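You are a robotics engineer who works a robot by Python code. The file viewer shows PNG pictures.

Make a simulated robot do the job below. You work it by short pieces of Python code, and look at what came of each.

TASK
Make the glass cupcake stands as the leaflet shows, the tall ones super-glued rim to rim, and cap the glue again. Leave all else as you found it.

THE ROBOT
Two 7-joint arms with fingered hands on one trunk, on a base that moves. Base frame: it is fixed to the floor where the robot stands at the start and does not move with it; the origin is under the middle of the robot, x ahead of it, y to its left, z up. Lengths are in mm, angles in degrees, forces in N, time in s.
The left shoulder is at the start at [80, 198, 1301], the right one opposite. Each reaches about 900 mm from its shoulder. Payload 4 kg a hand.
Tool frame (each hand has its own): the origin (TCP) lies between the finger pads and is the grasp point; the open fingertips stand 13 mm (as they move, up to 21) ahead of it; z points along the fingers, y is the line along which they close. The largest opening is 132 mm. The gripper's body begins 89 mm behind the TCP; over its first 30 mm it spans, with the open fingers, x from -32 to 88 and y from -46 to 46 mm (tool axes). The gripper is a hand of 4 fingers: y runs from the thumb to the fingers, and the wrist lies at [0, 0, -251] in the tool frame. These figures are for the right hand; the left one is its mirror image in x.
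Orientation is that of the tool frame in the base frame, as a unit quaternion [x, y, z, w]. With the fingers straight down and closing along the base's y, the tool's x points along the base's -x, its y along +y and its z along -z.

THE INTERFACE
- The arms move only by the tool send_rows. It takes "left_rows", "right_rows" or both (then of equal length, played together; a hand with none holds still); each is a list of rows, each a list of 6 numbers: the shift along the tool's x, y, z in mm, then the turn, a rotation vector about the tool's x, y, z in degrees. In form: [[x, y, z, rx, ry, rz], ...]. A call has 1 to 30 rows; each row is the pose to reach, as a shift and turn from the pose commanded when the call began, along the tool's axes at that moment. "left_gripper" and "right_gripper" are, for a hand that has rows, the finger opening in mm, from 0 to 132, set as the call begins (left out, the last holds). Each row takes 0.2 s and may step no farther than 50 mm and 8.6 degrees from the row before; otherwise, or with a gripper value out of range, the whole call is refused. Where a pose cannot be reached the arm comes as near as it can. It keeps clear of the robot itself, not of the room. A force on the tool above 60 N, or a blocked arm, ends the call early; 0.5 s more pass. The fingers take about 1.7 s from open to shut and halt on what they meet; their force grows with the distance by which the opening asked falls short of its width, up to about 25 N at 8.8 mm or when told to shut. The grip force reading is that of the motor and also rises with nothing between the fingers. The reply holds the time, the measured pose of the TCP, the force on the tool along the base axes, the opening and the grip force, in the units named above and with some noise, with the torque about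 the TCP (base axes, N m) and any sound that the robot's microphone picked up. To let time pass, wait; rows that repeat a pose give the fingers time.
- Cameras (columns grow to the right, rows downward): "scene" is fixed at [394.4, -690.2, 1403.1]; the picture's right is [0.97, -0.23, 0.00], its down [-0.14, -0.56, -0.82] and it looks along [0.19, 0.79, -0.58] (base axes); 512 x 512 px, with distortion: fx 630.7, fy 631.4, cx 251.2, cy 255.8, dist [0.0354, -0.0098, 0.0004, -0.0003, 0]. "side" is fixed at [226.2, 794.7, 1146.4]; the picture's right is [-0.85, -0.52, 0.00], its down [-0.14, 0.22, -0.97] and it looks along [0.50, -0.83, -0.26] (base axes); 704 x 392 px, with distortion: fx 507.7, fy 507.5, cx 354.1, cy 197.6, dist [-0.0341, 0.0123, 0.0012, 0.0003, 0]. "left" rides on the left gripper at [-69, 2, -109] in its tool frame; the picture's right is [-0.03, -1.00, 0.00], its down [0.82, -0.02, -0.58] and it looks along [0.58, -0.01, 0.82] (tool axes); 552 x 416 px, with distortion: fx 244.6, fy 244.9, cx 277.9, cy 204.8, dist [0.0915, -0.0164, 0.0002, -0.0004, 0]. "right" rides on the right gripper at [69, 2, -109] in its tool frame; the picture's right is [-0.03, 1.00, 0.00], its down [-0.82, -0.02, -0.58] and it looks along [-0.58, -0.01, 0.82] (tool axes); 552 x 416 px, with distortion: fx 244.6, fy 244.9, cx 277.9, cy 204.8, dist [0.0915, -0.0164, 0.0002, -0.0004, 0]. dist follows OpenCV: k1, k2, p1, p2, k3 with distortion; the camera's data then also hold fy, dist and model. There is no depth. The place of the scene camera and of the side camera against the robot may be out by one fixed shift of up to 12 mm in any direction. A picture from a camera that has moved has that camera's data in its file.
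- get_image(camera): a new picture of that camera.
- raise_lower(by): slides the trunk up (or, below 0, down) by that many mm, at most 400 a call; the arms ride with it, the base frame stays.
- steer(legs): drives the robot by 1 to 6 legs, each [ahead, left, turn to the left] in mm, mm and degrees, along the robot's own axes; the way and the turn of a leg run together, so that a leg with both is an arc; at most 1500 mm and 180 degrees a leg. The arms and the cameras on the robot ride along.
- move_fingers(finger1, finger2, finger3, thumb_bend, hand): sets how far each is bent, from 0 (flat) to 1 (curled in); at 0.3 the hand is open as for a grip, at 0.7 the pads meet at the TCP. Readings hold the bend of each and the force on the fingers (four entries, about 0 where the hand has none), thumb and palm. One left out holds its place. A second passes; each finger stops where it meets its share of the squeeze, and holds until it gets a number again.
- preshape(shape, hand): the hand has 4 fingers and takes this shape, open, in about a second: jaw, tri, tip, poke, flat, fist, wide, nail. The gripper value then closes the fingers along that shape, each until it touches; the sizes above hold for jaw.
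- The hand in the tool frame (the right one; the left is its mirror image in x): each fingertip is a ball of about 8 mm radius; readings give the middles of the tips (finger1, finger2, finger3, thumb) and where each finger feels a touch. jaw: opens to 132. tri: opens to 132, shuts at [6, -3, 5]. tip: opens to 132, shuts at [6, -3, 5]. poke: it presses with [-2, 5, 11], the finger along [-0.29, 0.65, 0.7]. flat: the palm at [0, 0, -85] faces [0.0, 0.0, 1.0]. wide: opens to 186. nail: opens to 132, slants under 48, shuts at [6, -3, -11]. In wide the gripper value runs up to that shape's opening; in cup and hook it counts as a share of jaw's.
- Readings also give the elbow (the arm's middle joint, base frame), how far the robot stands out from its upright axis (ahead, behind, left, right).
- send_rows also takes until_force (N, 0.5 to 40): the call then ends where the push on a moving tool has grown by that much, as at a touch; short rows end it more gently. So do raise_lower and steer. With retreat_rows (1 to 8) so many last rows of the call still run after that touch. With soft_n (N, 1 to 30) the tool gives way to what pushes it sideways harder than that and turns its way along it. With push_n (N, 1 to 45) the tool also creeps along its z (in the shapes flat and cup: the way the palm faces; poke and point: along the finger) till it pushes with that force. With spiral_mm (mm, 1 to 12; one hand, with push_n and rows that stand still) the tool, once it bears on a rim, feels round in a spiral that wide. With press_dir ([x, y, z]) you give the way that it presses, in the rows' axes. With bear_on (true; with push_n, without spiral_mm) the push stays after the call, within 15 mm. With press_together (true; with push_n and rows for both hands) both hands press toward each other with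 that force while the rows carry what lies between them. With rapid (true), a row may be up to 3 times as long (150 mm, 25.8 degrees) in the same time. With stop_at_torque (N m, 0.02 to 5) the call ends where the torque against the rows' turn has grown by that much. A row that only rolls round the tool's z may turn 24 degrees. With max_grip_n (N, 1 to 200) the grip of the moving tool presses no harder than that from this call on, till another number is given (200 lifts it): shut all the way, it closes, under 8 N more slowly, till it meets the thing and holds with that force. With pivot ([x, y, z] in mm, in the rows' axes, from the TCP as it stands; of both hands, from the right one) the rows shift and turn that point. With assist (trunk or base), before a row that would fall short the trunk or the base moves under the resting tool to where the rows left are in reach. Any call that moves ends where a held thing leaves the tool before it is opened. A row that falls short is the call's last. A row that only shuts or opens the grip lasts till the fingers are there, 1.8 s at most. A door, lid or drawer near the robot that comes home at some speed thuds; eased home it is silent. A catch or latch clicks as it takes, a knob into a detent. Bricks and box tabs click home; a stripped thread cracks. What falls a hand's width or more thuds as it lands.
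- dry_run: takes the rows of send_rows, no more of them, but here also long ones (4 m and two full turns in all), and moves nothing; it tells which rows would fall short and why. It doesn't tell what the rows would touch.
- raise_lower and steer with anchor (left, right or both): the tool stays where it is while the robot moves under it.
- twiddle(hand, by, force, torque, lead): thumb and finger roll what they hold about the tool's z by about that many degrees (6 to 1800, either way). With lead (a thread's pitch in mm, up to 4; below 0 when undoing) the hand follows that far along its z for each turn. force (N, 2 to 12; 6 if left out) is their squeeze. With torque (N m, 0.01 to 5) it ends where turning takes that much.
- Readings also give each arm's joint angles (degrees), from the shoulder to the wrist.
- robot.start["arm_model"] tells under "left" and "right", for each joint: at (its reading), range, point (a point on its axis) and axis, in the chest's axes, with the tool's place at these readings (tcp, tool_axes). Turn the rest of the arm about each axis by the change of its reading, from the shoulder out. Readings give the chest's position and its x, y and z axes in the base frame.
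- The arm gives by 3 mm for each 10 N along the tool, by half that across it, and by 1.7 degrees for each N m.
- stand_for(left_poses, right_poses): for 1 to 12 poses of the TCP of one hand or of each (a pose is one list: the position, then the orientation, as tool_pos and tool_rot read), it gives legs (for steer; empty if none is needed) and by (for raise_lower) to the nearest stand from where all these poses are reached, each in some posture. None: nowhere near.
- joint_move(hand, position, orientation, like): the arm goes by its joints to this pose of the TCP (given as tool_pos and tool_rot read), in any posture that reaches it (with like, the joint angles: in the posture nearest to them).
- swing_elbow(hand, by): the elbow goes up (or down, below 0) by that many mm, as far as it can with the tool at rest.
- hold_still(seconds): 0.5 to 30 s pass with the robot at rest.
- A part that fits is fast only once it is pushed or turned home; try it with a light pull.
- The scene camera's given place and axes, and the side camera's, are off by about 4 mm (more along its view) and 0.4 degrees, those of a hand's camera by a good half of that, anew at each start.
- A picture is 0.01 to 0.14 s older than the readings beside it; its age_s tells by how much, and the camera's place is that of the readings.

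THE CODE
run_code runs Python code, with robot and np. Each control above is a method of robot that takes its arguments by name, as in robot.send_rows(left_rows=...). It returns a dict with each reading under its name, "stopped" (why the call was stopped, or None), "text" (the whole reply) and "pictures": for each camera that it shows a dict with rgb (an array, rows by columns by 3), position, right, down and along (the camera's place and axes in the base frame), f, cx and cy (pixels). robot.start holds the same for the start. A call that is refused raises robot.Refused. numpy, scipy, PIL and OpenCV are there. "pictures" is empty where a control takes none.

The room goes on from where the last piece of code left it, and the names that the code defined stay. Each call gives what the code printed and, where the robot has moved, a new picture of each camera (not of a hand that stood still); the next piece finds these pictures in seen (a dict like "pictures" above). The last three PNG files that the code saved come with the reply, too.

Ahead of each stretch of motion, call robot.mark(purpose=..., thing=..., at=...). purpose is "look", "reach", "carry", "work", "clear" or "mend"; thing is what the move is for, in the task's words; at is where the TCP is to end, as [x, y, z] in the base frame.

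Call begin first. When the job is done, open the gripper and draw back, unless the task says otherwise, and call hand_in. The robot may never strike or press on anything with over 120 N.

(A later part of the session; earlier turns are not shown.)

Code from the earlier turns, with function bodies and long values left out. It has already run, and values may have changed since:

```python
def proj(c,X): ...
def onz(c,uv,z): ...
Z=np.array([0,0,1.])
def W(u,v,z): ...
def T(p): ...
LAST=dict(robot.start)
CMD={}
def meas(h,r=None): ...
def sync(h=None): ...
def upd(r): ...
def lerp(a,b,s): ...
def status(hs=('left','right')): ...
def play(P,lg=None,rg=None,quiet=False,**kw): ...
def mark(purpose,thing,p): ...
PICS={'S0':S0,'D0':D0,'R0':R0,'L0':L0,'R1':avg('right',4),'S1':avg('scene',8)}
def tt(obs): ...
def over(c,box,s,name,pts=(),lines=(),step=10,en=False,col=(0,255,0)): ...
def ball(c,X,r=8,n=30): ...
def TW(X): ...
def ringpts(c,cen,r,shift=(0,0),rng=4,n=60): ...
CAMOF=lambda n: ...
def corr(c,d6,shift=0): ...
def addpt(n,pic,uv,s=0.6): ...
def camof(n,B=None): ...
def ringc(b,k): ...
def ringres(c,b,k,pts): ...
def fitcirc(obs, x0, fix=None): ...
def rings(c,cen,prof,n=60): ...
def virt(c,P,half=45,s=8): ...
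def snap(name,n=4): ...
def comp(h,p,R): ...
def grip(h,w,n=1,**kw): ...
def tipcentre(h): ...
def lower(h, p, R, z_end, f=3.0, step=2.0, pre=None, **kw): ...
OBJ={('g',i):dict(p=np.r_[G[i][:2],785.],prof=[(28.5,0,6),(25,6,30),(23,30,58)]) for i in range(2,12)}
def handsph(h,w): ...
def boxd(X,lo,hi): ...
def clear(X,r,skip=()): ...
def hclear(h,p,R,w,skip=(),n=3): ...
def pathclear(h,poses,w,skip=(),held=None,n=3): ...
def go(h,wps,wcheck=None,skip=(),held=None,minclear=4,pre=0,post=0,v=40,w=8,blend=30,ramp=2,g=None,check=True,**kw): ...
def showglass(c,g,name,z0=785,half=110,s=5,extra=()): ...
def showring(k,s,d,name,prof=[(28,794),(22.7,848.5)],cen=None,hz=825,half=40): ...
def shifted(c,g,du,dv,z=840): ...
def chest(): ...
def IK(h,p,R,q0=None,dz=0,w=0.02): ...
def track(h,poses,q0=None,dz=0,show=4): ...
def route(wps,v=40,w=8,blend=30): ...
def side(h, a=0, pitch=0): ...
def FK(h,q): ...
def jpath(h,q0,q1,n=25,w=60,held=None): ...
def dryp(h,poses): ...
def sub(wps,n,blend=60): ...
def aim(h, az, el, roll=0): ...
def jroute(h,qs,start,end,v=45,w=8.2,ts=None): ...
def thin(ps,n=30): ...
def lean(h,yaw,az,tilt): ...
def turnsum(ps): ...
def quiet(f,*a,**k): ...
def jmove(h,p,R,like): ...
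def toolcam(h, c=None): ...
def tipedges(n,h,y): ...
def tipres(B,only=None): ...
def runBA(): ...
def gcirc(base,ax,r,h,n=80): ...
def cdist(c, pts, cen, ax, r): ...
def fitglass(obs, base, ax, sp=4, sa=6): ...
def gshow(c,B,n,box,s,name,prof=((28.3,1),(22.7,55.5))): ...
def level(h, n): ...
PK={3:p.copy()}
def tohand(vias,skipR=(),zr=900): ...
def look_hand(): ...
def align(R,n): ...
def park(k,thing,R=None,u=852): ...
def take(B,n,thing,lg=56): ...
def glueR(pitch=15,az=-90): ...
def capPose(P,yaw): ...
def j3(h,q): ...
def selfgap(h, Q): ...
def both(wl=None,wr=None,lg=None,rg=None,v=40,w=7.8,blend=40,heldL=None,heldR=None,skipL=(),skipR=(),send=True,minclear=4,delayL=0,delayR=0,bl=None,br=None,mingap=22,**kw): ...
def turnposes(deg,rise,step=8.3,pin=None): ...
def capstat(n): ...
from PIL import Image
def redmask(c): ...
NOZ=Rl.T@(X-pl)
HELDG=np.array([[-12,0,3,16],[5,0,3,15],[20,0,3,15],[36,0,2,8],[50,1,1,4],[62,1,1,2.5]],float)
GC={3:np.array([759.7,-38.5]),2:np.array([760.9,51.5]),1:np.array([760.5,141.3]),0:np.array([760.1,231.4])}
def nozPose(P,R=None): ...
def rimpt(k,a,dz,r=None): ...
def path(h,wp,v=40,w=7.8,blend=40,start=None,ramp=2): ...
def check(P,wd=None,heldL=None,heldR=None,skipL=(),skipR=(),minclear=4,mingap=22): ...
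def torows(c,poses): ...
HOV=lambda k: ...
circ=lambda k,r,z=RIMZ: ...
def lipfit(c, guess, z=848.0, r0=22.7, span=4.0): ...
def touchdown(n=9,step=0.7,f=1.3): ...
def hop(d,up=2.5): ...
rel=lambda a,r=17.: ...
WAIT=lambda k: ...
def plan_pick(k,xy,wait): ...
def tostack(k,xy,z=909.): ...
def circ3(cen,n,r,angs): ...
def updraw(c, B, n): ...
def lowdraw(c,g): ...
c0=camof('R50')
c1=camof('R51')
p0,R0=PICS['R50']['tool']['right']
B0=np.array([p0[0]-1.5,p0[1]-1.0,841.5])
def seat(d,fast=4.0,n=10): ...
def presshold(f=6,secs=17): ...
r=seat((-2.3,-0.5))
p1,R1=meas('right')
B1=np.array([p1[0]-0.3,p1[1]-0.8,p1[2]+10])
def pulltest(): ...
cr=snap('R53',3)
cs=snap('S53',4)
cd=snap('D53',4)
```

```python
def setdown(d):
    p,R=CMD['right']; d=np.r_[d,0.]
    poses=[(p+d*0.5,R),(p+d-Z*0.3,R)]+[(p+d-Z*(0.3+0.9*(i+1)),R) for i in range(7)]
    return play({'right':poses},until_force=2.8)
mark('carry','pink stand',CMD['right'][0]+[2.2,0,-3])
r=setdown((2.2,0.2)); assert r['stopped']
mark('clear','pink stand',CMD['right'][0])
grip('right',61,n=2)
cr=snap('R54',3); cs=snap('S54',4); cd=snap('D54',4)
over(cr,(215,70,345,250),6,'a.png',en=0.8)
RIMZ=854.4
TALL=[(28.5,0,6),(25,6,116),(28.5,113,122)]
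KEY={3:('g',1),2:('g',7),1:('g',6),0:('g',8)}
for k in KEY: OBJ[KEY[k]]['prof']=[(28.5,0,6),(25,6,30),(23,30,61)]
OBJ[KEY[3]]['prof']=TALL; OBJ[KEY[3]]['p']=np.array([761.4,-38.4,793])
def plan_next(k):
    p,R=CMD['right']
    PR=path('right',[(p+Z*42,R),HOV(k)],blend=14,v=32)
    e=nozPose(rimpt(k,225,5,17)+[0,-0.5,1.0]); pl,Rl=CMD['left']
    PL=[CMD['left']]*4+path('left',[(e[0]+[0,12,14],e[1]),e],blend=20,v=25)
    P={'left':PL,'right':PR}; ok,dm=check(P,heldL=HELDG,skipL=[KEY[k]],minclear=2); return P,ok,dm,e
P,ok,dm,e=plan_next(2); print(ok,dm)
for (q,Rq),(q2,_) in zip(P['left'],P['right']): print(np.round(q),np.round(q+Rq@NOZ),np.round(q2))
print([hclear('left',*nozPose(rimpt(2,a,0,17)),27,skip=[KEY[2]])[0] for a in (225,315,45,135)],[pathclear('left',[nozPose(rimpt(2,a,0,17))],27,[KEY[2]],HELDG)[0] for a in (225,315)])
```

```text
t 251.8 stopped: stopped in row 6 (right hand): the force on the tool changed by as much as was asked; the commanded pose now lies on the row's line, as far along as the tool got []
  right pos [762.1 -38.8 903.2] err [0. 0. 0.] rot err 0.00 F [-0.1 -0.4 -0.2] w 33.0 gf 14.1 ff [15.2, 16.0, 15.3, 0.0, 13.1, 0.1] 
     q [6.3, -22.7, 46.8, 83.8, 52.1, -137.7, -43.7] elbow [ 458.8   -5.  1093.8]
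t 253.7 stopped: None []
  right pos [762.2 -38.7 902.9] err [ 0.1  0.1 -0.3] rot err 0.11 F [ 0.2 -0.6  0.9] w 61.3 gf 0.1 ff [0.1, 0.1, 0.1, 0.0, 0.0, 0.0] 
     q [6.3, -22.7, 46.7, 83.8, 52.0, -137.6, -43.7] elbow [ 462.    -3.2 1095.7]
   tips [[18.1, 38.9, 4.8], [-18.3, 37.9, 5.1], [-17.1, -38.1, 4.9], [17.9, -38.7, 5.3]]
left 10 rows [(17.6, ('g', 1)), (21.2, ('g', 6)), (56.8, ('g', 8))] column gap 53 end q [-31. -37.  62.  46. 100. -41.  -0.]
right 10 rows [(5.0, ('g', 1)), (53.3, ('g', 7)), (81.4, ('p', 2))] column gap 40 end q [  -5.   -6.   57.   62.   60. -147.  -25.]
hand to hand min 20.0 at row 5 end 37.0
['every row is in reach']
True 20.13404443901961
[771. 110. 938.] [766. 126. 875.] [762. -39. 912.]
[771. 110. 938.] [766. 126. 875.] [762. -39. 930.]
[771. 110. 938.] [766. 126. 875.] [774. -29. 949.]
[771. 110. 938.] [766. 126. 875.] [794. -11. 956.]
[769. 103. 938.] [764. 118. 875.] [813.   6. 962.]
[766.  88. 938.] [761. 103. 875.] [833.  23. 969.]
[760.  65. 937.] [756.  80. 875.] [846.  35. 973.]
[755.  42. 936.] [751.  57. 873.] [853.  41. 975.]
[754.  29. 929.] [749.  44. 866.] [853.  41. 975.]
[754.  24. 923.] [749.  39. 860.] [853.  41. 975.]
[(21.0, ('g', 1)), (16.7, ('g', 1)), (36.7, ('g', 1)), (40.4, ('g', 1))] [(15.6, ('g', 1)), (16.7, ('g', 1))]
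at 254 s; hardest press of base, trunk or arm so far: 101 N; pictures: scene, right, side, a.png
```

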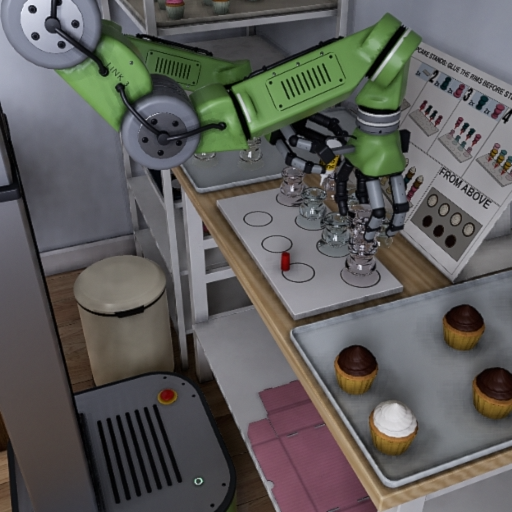

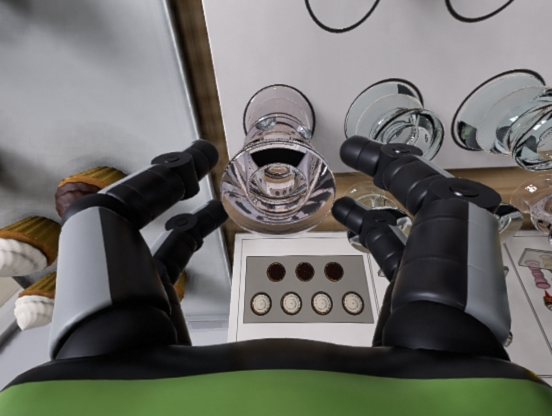

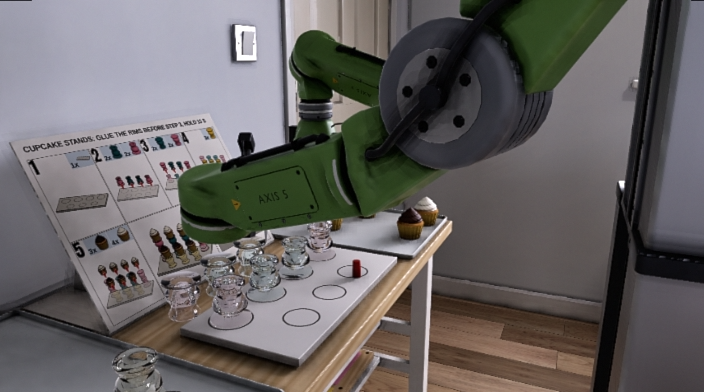

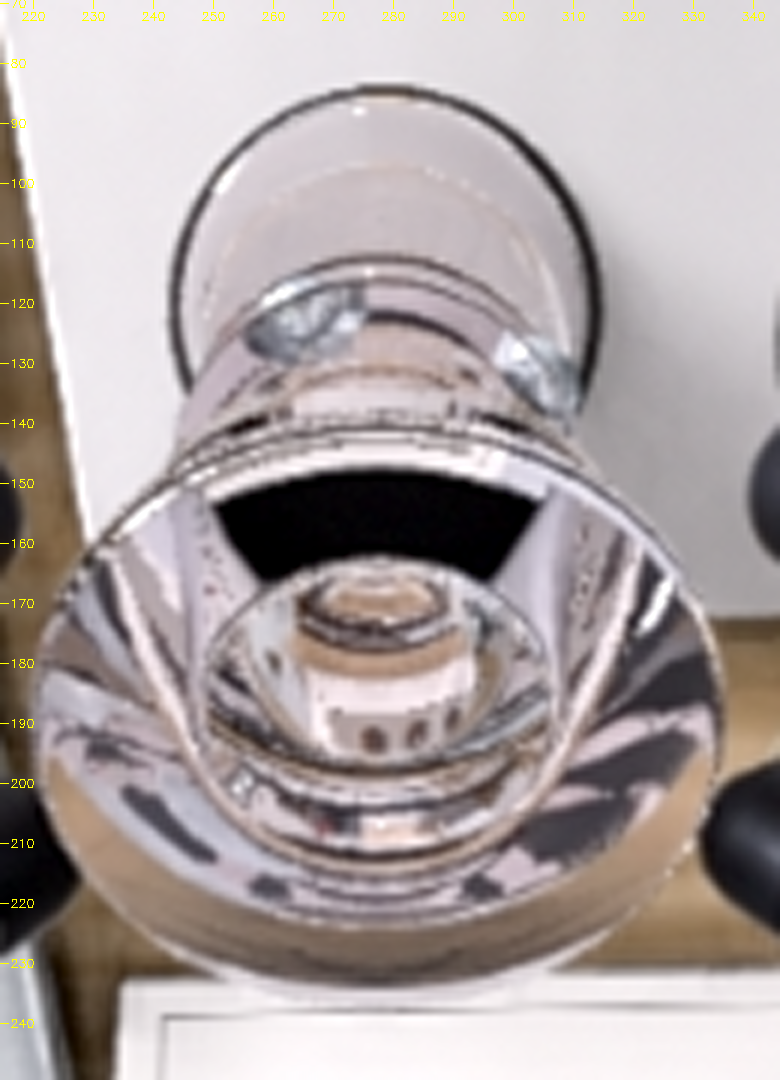

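```python
def plan_next(k):
    p,R=CMD['right']
    PR=path('right',[(p+Z*52,R),HOV(k)],blend=16,v=32)
    e=nozPose(rimpt(k,225,5,17)+[0,-0.5,1.0]); pl,Rl=CMD['left']
    PL=[CMD['left']]*5+path('left',[(e[0]+[0,12,14],e[1]),e],blend=20,v=25)
    P={'left':PL,'right':PR}; ok,dm=check(P,heldL=HELDG,skipL=[KEY[k]],minclear=2); return P,ok,dm,e
def rimlook(k,name):
    c=snap(name,3); pl,Rl=PICS[name]['tool']['left']
    g,pts=lipfit(c,GC[k],z=851.); g,pts=lipfit(c,g[:2],z=851.,span=2.5)
    # the nozzle's tip in this very picture, at the height that the arm reports
    zt=(pl+Rl@NOZ)[2]; tip=T(onz(c,(274.0,273.0),zt))
    print('lip',g,'tip',tip,'by arm',pl+Rl@NOZ,'rel',tip[:2]-g[:2])
    uv=proj(c,W(g[0],g[1],851))[0].astype(int)
    over(c,(uv[0]-55,uv[1]-60,uv[0]+55,uv[1]+50),8,'a.png',en=0.8,lines=[proj(c,TW(circ3(np.r_[g[:2],851],Z,g[2],np.arange(0,360,5))))],pts=np.vstack([proj(c,TW([[tip[0],tip[1],RIMZ]])),[(274,273)]]))
    return tip[:2]-g[:2],zt
P,ok,dm,e=plan_next(2); assert ok and dm>15
mark('carry','glue',e[0])
play(P)
cur,zt=rimlook(2,'L55'); cr=snap('R55',3)
```

```text
left 11 rows [(17.6, ('g', 1)), (21.2, ('g', 6)), (56.8, ('g', 8))] column gap 53 end q [-31. -37.  62.  46. 100. -41.  -0.]
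right 11 rows [(5.0, ('g', 1)), (53.6, ('g', 7)), (81.7, ('p', 2))] column gap 37 end q [  -5.   -6.   57.   61.   59. -147.  -25.]
hand to hand min 27.0 at row 6 end 37.0
['every row is in reach']
t 256.4 stopped: None []
  left pos [753.7  23.7 925.8] err [-0.1 -0.   2.6] rot err 0.26 F [0.1 0.4 0.2] w 26.3 gf 3.4 ff [2.0, 1.9, 2.0, 0.0, 2.1, 0.0] 
     q [-31.3, -37.7, 61.9, 47.9, 99.9, -41.2, 0.7] elbow [ 419.3  393.  1116.7]
  right pos [851.1  41.5 975.3] err [-1.6  0.7  0.3] rot err 0.05 F [-0.6 -0.4 -0.3] w 61.3 gf 0.1 ff [0.0, 0.1, 0.0, 0.0, 0.0, 0.0] 
     q [-5.7, -7.4, 58.7, 60.9, 59.1, -146.6, -24.9] elbow [ 554.4   10.1 1145.1]
lip [761.1  47.4  22.3] tip [749.1  38.1 863. ] by arm [748.6  38.8 863. ] rel [-12.   -9.3]
at 256 s; hardest press of base, trunk or arm so far: 101 N; pictures: scene, right, left, side, a.png
```

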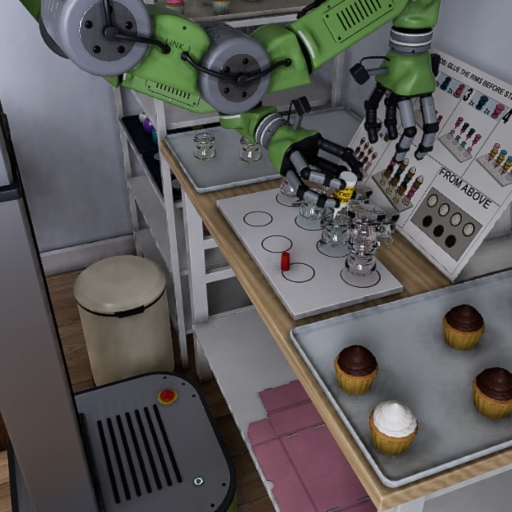

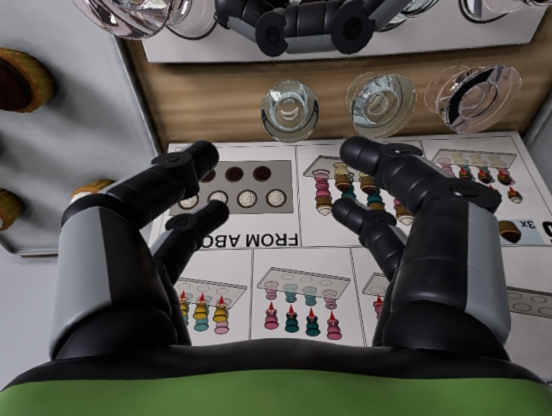

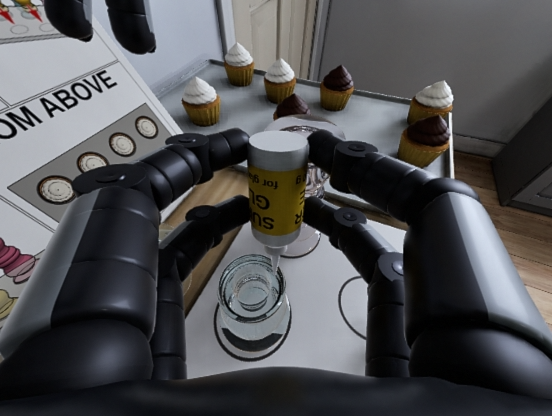

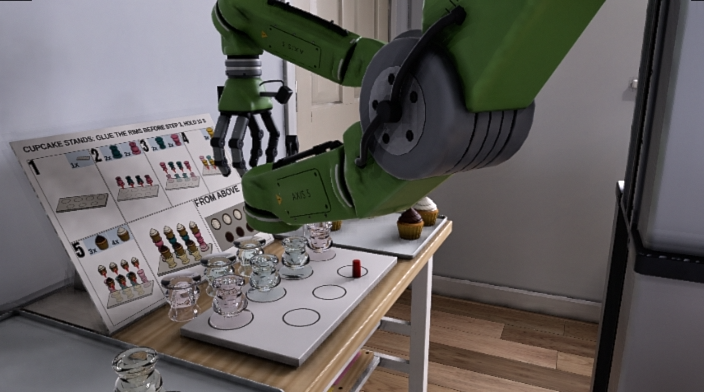

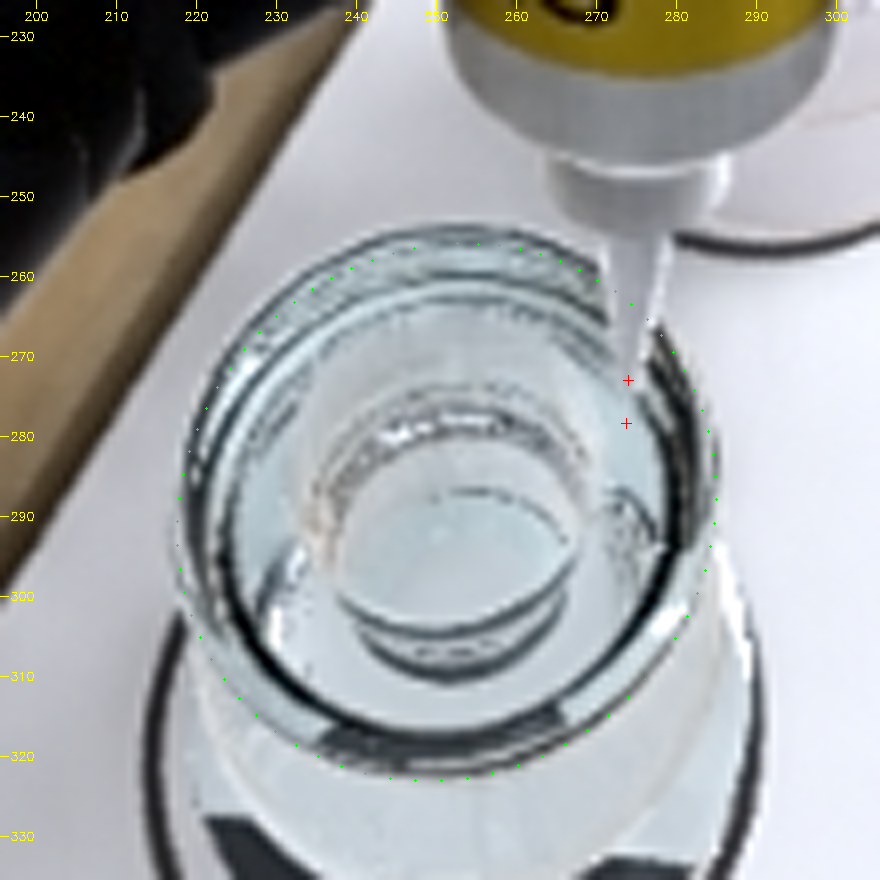

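```python
def dabs(k,cur,zt,name):
    mark('work','glue on the rim',nozPose(rimpt(k,135,0,17))[0])
    p,R=CMD['left']; d=np.r_[rel(225)-cur,0]; fast=max(0,zt-RIMZ-3.5)
    poses=[(p+d*0.6-Z*fast*0.4,R),(p+d-Z*fast,R)]+[(p+d-Z*(fast+0.8*(i+1)),R) for i in range(10)]
    r=play({'left':poses},until_force=1.3,quiet=True); pl,Rl=meas('left'); print('first',r['t'],(r['stopped'] or 'NONE')[:18],pl+Rl@NOZ,T(r['left_contact_force']))
    assert r['stopped']
    cur=rel(225); ims=[]
    for a in (225,315,45,135):
        if a!=225:
            hop(rel(a)-cur,up=1.8); cur=rel(a); r=touchdown(step=0.8); assert r['stopped']
        c=snap('%s_%d'%(name,a),1); pl,Rl=meas('left'); uv=proj(c,W(*(pl+Rl@NOZ-np.r_[cur,0])))[0].astype(int)
        ims.append(over(c,(uv[0]-46,uv[1]-48,uv[0]+46,uv[1]+48),4,None,en=0.8))
    Image.fromarray(np.hstack(ims)).save('a.png')
dabs(2,np.array([-12.2,-8.8]),zt,'L56')
c=camof('R55')
over(c,(250,60,430,150),6,'b.png',en=0.9,lines=[proj(c,TW(circ3(np.r_[PK[j][:2],842],Z,28.3,np.arange(0,360,6)))) for j in (2,1)])
```

```text
first 258.4 stopped in row 7 ( [748.2  36.8 853.9] [ 0.1  0.6 -0.1]
  dab t 261.1 stop stopped in row 5 ( tip [773.4  36.1 853.5] F [-0.7  0.2  0.7] []
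  dab t 263.9 stop stopped in row 5 ( tip [772.7  61.1 855. ] F [-0.5 -0.1  0.1] []
  dab t 266.9 stop stopped in row 6 ( tip [749.2  62.2 854.8] F [ 0.2 -0.4  0.5] []
at 267 s; hardest press of base, trunk or arm so far: 101 N; pictures: scene, left, side, a.png, b.png
```

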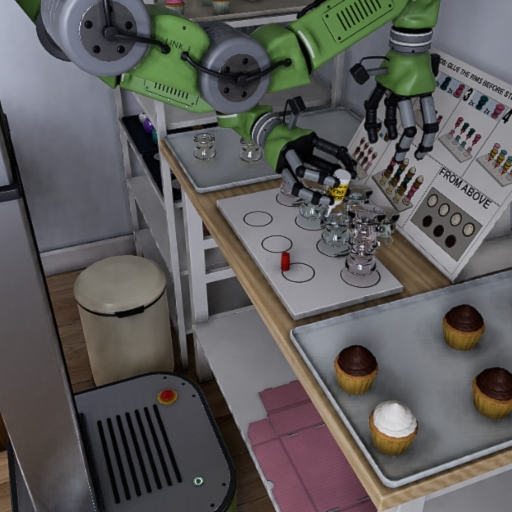

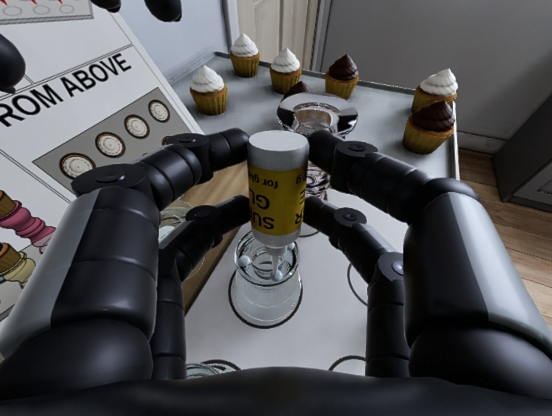

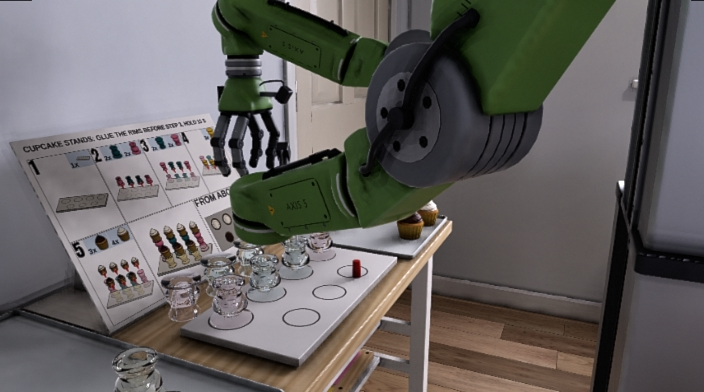

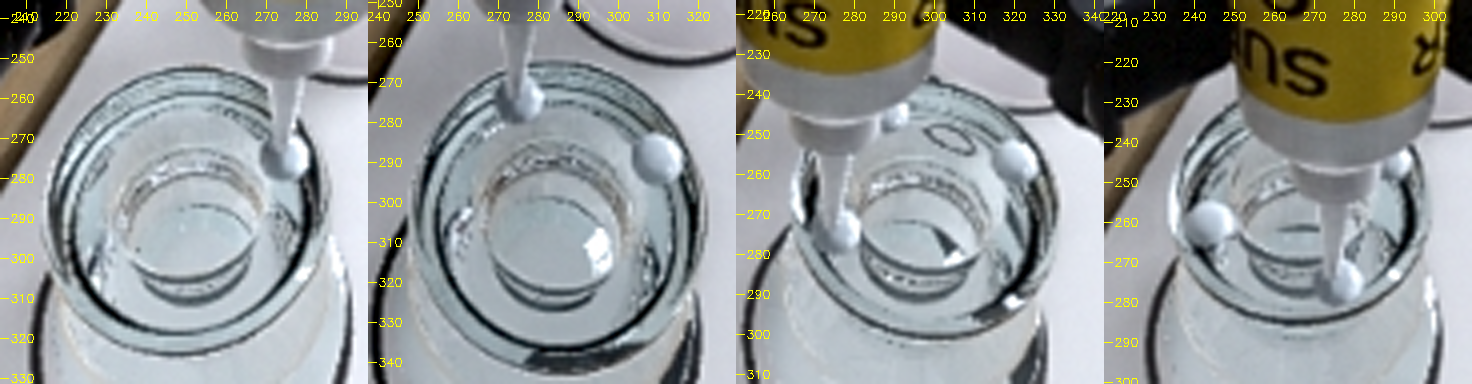

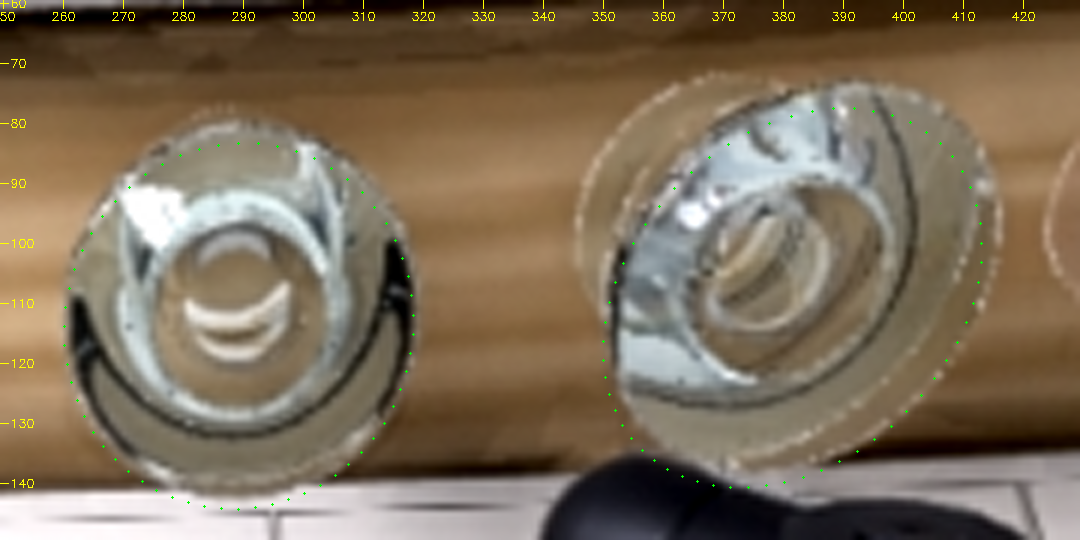

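```python
def pick_and_bring(k,drel,wait,xy,idx):
    p,R=CMD['left']
    PL=path('left',[(p+Z*22+[0,8,0],R),wait],blend=18,v=38)
    pr,Rr_=CMD['right']; tgt=(np.array([pr[0]+drel[0],pr[1]+drel[1],830.4]),Rr_)
    PR=[CMD['right']]*3+path('right',[(tgt[0]+Z*80,tgt[1]),tgt],blend=25,v=28)
    P={'left':PL,'right':PR}
    ok,dm=check(P,heldL=HELDG,skipL=[KEY[k]],skipR=[('p',k)]); assert ok and dm>15
    col={3:'pink',2:'teal',1:'teal',0:'pink'}[k]
    mark('reach',col+' glass',tgt[0]); play(P)
    grip('right',4,n=3,max_grip_n=14); tc=tipcentre('right'); print(tc); assert 30<LAST['right_width']<38
    snap('R%da'%idx,1)
    P,ok,dm,tgt=tostack(k,xy,z=911.); assert ok and dm>10
    mark('carry',col+' glass',tgt[0]-Z*9)
    play(P); del OBJ[('p',k)]
    cr=snap('R%d'%idx,3); cs=snap('S%d'%idx,3); cd=snap('D%d'%idx,3)
    return cr
def alignview(name,g):
    c=camof(name); p1,R1=PICS[name]['tool']['right']; B1=np.array([p1[0],p1[1]-0.8,p1[2]+10])
    A=np.arange(90,270,4)
    L=[proj(c,TW(circ3(np.array([g[0],g[1],793.5+h]),Z,r,A))) for r,h in((28.3,1.5),(25,22),(22.7,57.5))]
    U=[proj(c,TW(circ3(B1-Z*1.5,Z,28.3,np.arange(0,360,4)))),proj(c,TW(circ3(B1-Z*55.3,Z,22.7,A)))]
    print('hand',p1,'drawn upper at',B1[:2],'lower at',g)
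    Image.fromarray(np.hstack([over(c,(225,70,335,170),7,None,en=0.8),over(c,(225,70,335,170),7,None,en=0.8,lines=L+U)])).save('a.png')
cr=pick_and_bring(2,(-1.5,11),WAIT(2),(761.0,51.5),57)
alignview('R57',(761,51))
```

```text
left 11 rows [(21.2, ('g', 8)), (22.0, ('g', 6)), (44.2, ('g', 1))] column gap 13 end q [  7. -44.  66.  51. 104. -85.  11.]
right 11 rows [(6.4, ('p', 1)), (30.8, 'table'), (37.1, 'leaflet')] column gap 89 end q [  -7.    0.   33.   60.   38. -114.  -45.]
hand to hand min 34.0 at row 1 end 96.0
['every row is in reach']
Traceback (most recent call last):
  File "code110", line 24, in <module>
    cr=pick_and_bring(2,(-1.5,11),WAIT(2),(761.0,51.5),57)
  File "code110", line 7, in pick_and_bring
    ok,dm=check(P,heldL=HELDG,skipL=[KEY[k]],skipR=[('p',k)]); assert ok and dm>15
                                                                      ^^^^^^^^^^^^
AssertionError
at 267 s; hardest press of base, trunk or arm so far: 101 N; pictures: scene, side
```

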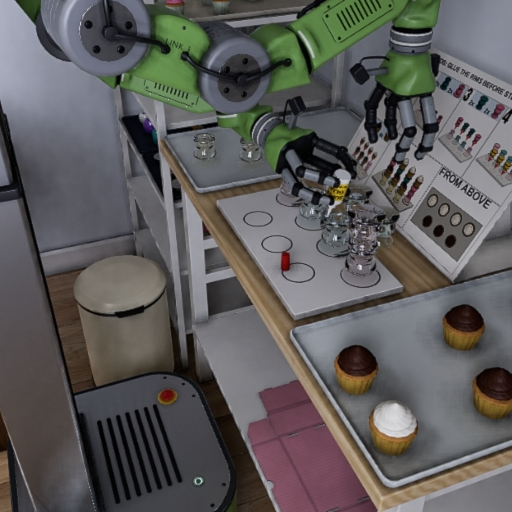

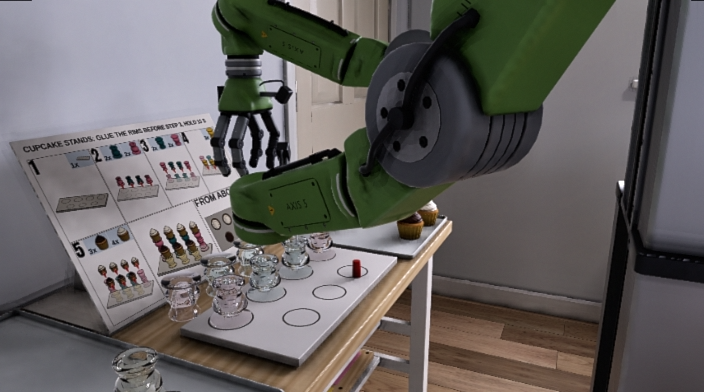

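```python
for az in (-80,-90,-100):
    Rg=glueR(15,az)
    seq=[('wait2',np.array([762,215,875.])),('rim1',rimpt(1,225,0,17)),('rim1b',rimpt(1,135,0,17)),('wait1',np.array([775,310,880.])),('rim0',rimpt(0,225,0,17)),('rim0b',rimpt(0,135,0,17)),('wait0',np.array([775,400,885.]))]
    poses=[]; cur_=CMD['left']; ends=[]
    for nm,P_ in seq:
        e=nozPose(P_,Rg); poses+=path('left',[e],start=cur_); cur_=e; ends.append(len(poses)-1)
    Q=quiet(track,'left',poses); sg=selfgap('left',Q)
    print('az',az)
    a0=0
    for (nm,_),i in zip(seq,ends):
        print('  ',nm,'gap min',round(sg[a0:i+1].min()),'q',np.round(Q[i]),hclear('left',*poses[i],27,skip=list(KEY.values()),n=2)); a0=i+1
```

```text
az -80
   wait2 gap min 14 q [   8.  -35.   65.   43.  108. -102.   16.] [(76.0, ('g', 4)), (76.4, ('p', 0))]
   rim1 gap min 16 q [ -8. -34.  61.  45. 104. -81.   8.] [(65.0, ('p', 1)), (81.7, ('g', 4))]
   rim1b gap min 33 q [ -4. -35.  61.  44. 105. -86.   9.] [(66.1, ('p', 1)), (72.5, ('p', 0))]
   wait1 gap min 16 q [  24.  -26.   65.   35.  114. -122.   22.] [(35.2, 'rack'), (69.2, ('g', 4))]
   rim0 gap min 14 q [   9.  -35.   63.   42.  108. -102.   13.] [(57.4, ('g', 4)), (64.3, ('p', 0))]
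   rim0b gap min 16 q [  14.  -34.   63.   41.  109. -108.   14.] [(47.2, ('g', 4)), (65.4, ('p', 0))]
   wait0 gap min 21 q [  36.  -14.   63.   23.  120. -140.   28.] [(-54.8, 'rack'), (78.9, ('g', 4))]
az -90
   wait2 gap min 25 q [   8.  -25.   63.   36.  111. -114.   19.] [(75.9, ('g', 4)), (76.7, ('p', 0))]
   rim1 gap min 36 q [ -7. -25.  58.  38. 106. -95.  11.] [(65.2, ('p', 1)), (78.0, ('g', 4))]
   rim1b gap min 36 q [  -3.  -26.   59.   37.  107. -100.   13.] [(65.3, ('p', 1)), (72.0, ('p', 0))]
   wait1 gap min 36 q [  22.  -16.   62.   25.  117. -133.   25.] [(31.5, 'rack'), (70.9, ('g', 4))]
   rim0 gap min 38 q [   9.  -25.   61.   34.  110. -114.   16.] [(54.8, ('g', 4)), (64.5, ('p', 0))]
   rim0b gap min 40 q [  13.  -24.   61.   33.  112. -119.   17.] [(45.5, ('g', 4)), (64.6, ('p', 0))]
   wait0 gap min 44 q [  33.   -3.   59.   12.  124. -150.   30.] [(-58.5, 'rack'), (77.1, ('g', 5))]
az -100
   wait2 gap min 30 q [   7.  -14.   59.   27.  114. -125.   22.] [(77.5, ('p', 0)), (81.4, ('g', 4))]
   rim1 gap min 65 q [  -7.  -15.   54.   30.  109. -107.   14.] [(63.3, ('p', 1)), (65.5, ('p', 0))]
   rim1b gap min 65 q [  -3.  -15.   55.   30.  110. -112.   15.] [(65.2, ('p', 1)), (71.6, ('p', 0))]
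   wait1 gap min 65 q [  19.   -4.   58.   16.  121. -144.   27.] [(34.8, 'rack'), (76.1, ('g', 4))]
   rim0 gap min 66 q [   7.  -15.   57.   26.  113. -125.   18.] [(58.7, ('g', 4)), (62.9, ('p', 0))]
   rim0b gap min 68 q [  11.  -14.   58.   24.  115. -130.   20.] [(48.5, ('g', 4)), (64.5, ('p', 0))]
   wait0 gap min 72 q [  30.   10.   52.    2.  126. -160.   31.] [(-55.2, 'rack'), (76.2, ('g', 5))]
at 267 s; hardest press of base, trunk or arm so far: 101 N; pictures: none, as the robot has not moved
```

```python
RGL=glueR(15,-93)
WAIT=lambda k:nozPose(np.array([762.,GC[k][1]+150,875.]))
def pick_and_bring(k,drel,wait,xy,idx,PL=None):
    p,R=CMD['left']
    if PL is None: PL=path('left',[(p+Z*22+[0,10,0],lerp((p,R),wait,0.25)[1]),(lerp((p+Z*22,R),wait,0.65)[0],wait[1]),wait],blend=18,v=36)
    pr,Rr_=CMD['right']; tgt=(np.array([pr[0]+drel[0],pr[1]+drel[1],830.4]),Rr_)
    PR=[CMD['right']]*4+path('right',[(tgt[0]+Z*80,tgt[1]),tgt],blend=25,v=28)
    P={'left':PL,'right':PR}
    ok,dm=check(P,heldL=HELDG,skipL=[KEY[k]],skipR=[('p',k)]); assert ok and dm>15
    print([np.round(q+Rq@NOZ) for q,Rq in PL])
    col={3:'pink',2:'teal',1:'teal',0:'pink'}[k]
    mark('reach',col+' glass',tgt[0]); play(P)
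    grip('right',4,n=3,max_grip_n=14); tc=tipcentre('right'); print(tc); assert 30<LAST['right_width']<38
    snap('R%da'%idx,1)
    P,ok,dm,tgt=tostack(k,xy,z=911.); assert ok and dm>10
    mark('carry',col+' glass',tgt[0]-Z*9)
    play(P); del OBJ[('p',k)]
    cr=snap('R%d'%idx,3); cs=snap('S%d'%idx,3); cd=snap('D%d'%idx,3)
    return cr
cr=pick_and_bring(2,(-1.5,11),WAIT(2),(761.0,51.5),57)
alignview('R57',(761,51))
```

```text
left 12 rows [(21.8, ('g', 6)), (22.5, ('g', 8)), (43.3, ('g', 1))] column gap 34 end q [   5.  -22.   62.   33.  111. -115.   19.]
right 12 rows [(6.4, ('p', 1)), (30.8, 'table'), (37.1, 'leaflet')] column gap 89 end q [  -7.    0.   33.   60.   38. -114.  -45.]
hand to hand min 33.0 at row 1 end 83.0
['every row is in reach']
[array([750.,  66., 863.]), array([751.,  78., 875.]), array([755., 106., 876.]), array([758., 136., 876.]), array([761., 169., 875.]), array([762., 191., 875.]), array([762., 202., 875.])]
t 269.8 stopped: None []
  left pos [758.7 184.9 936.7] err [-1.3 -0.7 -1.1] rot err 0.36 F [ 0.4 -0.6 -0.4] w 26.2 gf 3.6 ff [2.0, 2.1, 2.0, 0.0, 2.0, 0.0] 
     q [5.2, -22.9, 61.1, 35.5, 110.8, -114.4, 19.8] elbow [ 488.4  401.2 1126.5]
  right pos [850.2  52.3 831.8] err [-1.1  0.5  1.4] rot err 0.05 F [ 0.3  0.8 -0.5] w 61.3 gf 0.0 ff [0.1, 0.0, 0.0, 0.1, 0.1, 0.0] 
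     q [-7.1, -0.2, 33.7, 60.1, 37.9, -114.4, -44.7] elbow [ 543.3   13.1 1101. ]
t 271.9 stopped: None []
  right pos [850.1  52.4 831.4] err [-1.2  0.5  1. ] rot err 0.05 F [-0.3 -0.1  0.1] w 32.5 gf 14.5 ff [11.1, 13.4, 11.5, 0.0, 11.2, 0.0] 
     q [-7.1, -0.3, 33.7, 60.2, 37.9, -114.3, -44.7] elbow [ 543.3   13.1 1101. ]
   tips [[17.8, 20.1, 3.6], [-18.4, 21.3, 4.2], [-18.4, -20.3, 4.3], [18.4, -23.2, 4.1]]
[ 0.4 -0.7 28. ]
right 8 rows [(2.0, ('g', 7)), (17.8, ('g', 1)), (18.7, ('p', 1))] column gap 37 end q [  -9.  -26.   55.   78.   51. -136.  -30.]
hand to hand min 56.0 at row 6 end 57.0
['every row is in reach']
t 274.0 stopped: None []
  right pos [760.8  52.7 912.2] err [-1.4  1.7  2.2] rot err 0.15 F [ 0.2  0.6 -2. ] w 32.5 gf 14.1 ff [12.3, 14.8, 13.0, 0.1, 11.5, 0.0] 
     q [-8.9, -26.0, 54.1, 79.1, 51.3, -136.2, -29.4] elbow [ 460.7    4.6 1105.6]
hand [760.8  52.7 912.2] drawn upper at [760.8  51.9] lower at (761, 51)
at 274 s; hardest press of base, trunk or arm so far: 101 N; pictures: scene, right, left, side, a.png
```

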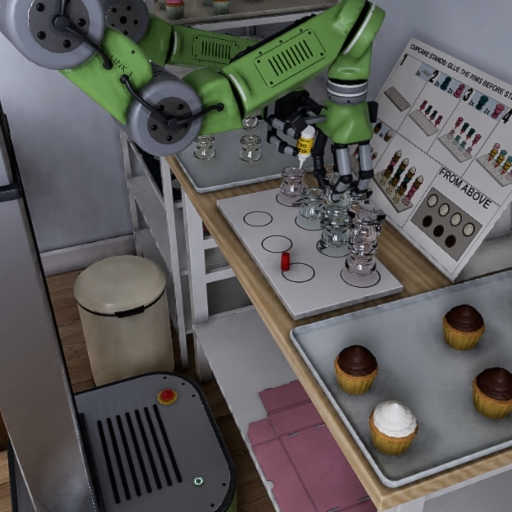

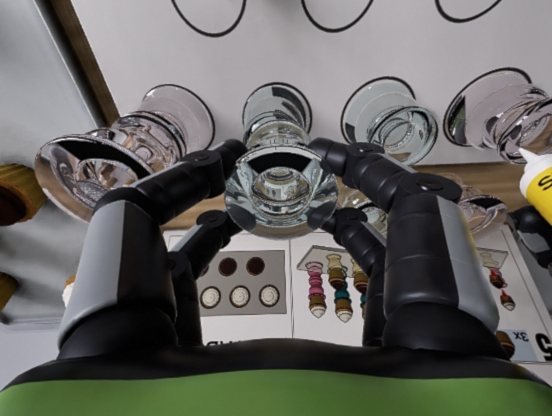

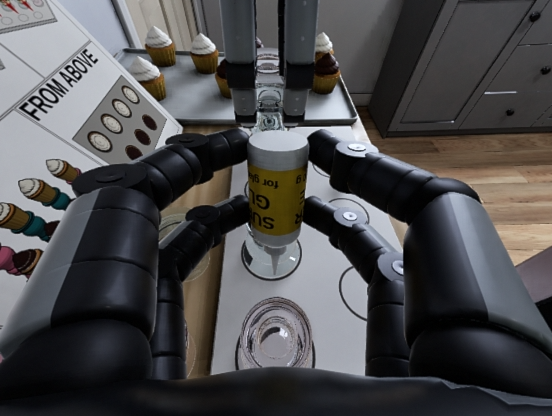

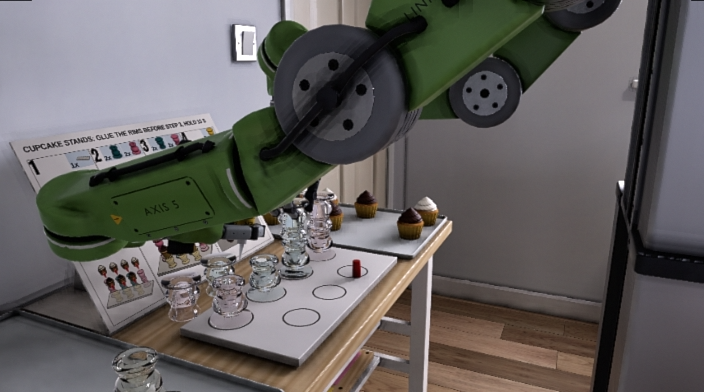

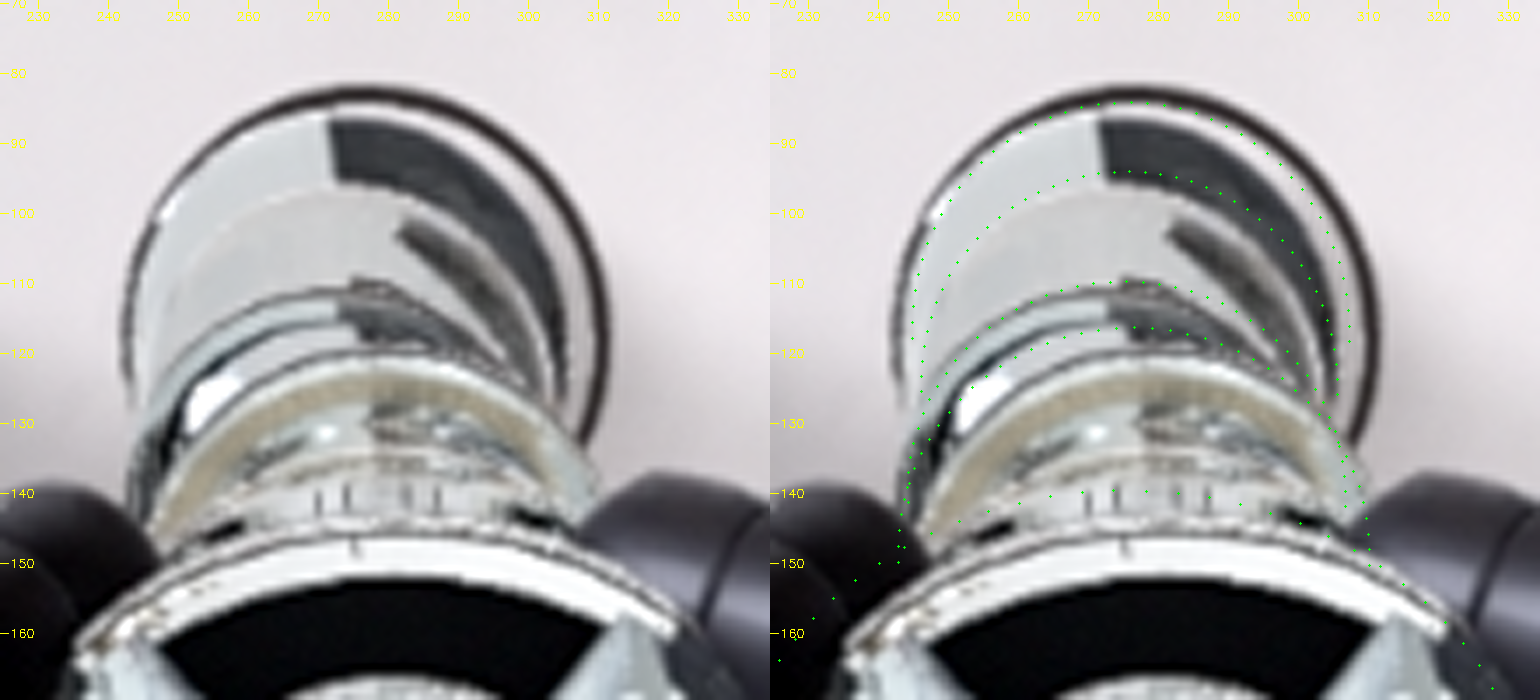

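```python
def join(k,d,idx,fast=5.5):
    col={3:'pink',2:'teal',1:'teal',0:'pink'}[k]
    mark('work',col+' glass on the glued rim',CMD['right'][0]+[d[0],d[1],-9])
    r=seat(d,fast=fast); assert r['stopped']
    presshold()
    c0=snap('R%d'%idx,2); snap('D%d'%idx,3)
    mark('work','light pull on the glued '+col+' stand',CMD['right'][0]+Z*4.5)
    r=pulltest(); c1=snap('R%db'%idx,2)
    Image.fromarray(np.hstack([over(c0,(225,70,335,170),7,None,en=0.8),over(c1,(225,70,335,170),7,None,en=0.8)])).save('a.png')
    uv=proj(camof('D%d'%idx),W(*GC[k],854))[0].astype(int); over(camof('D%d'%idx),(uv[0]-45,uv[1]-60,uv[0]+45,uv[1]+55),8,'b.png',en=0.8)
join(2,(-1.5,-3.7),58)
```

```text
t 275.9 stopped: stopped in row 7 (right hand): the force on the tool changed by as much as was asked; the commanded pose now lies on the row's line, as far along as the tool got []
  right pos [759.1  49.5 901.6] err [0. 0. 0.] rot err 0.00 F [-0.4 -0.  -1.7] w 32.5 gf 14.4 ff [13.1, 15.3, 13.5, 0.0, 11.8, 0.0] 
     q [-8.4, -25.7, 52.5, 79.3, 50.0, -134.4, -31.2] elbow [ 460.9    2.1 1107.4]
t 277.4 stopped: None []
  right pos [759.3  49.3 901.7] err [0. 0. 0.] rot err 0.00 F [-1.6 -0.5  4.4] w 33.2 gf 13.5 ff [15.6, 16.6, 15.2, 0.1, 14.0, 0.0] 
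     q [-8.4, -25.5, 52.1, 79.3, 49.7, -133.8, -31.7] elbow [ 460.9    2.1 1107.4]
['left_mean force: [0.06, 0.22, -0.23]', 'right_mean force: [-0.84, -0.3, 3.42]']
t 294.4 stopped: None []
  right pos [759.6  49.5 901.6] err [ 0.2  0.2 -0.1] rot err 0.11 F [-0.  -0.8  3.9] w 33.1 gf 14.6 ff [14.7, 18.4, 15.8, 0.1, 14.6, 0.1] 
     q [-8.4, -25.5, 52.1, 79.4, 49.5, -133.7, -31.7] elbow [ 460.9    2.1 1107.4]
['left_mean force: [-0.02, -0.02, -0.3]', 'right_mean force: [-0.96, -0.37, 4.23]']
t 296.1 stopped: None []
  right pos [758.7  50.4 903.5] err [-0.7  1.1 -2.7] rot err 0.23 F [-0.4  0.9 -2.8] w 32.5 gf 14.1 ff [14.5, 18.4, 15.0, 0.0, 14.5, 0.0] 
     q [-8.5, -25.8, 52.7, 79.2, 50.1, -134.4, -31.1] elbow [ 457.3    3.  1106.8]
['left_mean force: [-0.13, -0.04, -0.36]', 'right_mean force: [0.1, -0.23, -3.37]']
at 296 s; hardest press of base, trunk or arm so far: 101 N; pictures: scene, right, side, a.png, b.png
```

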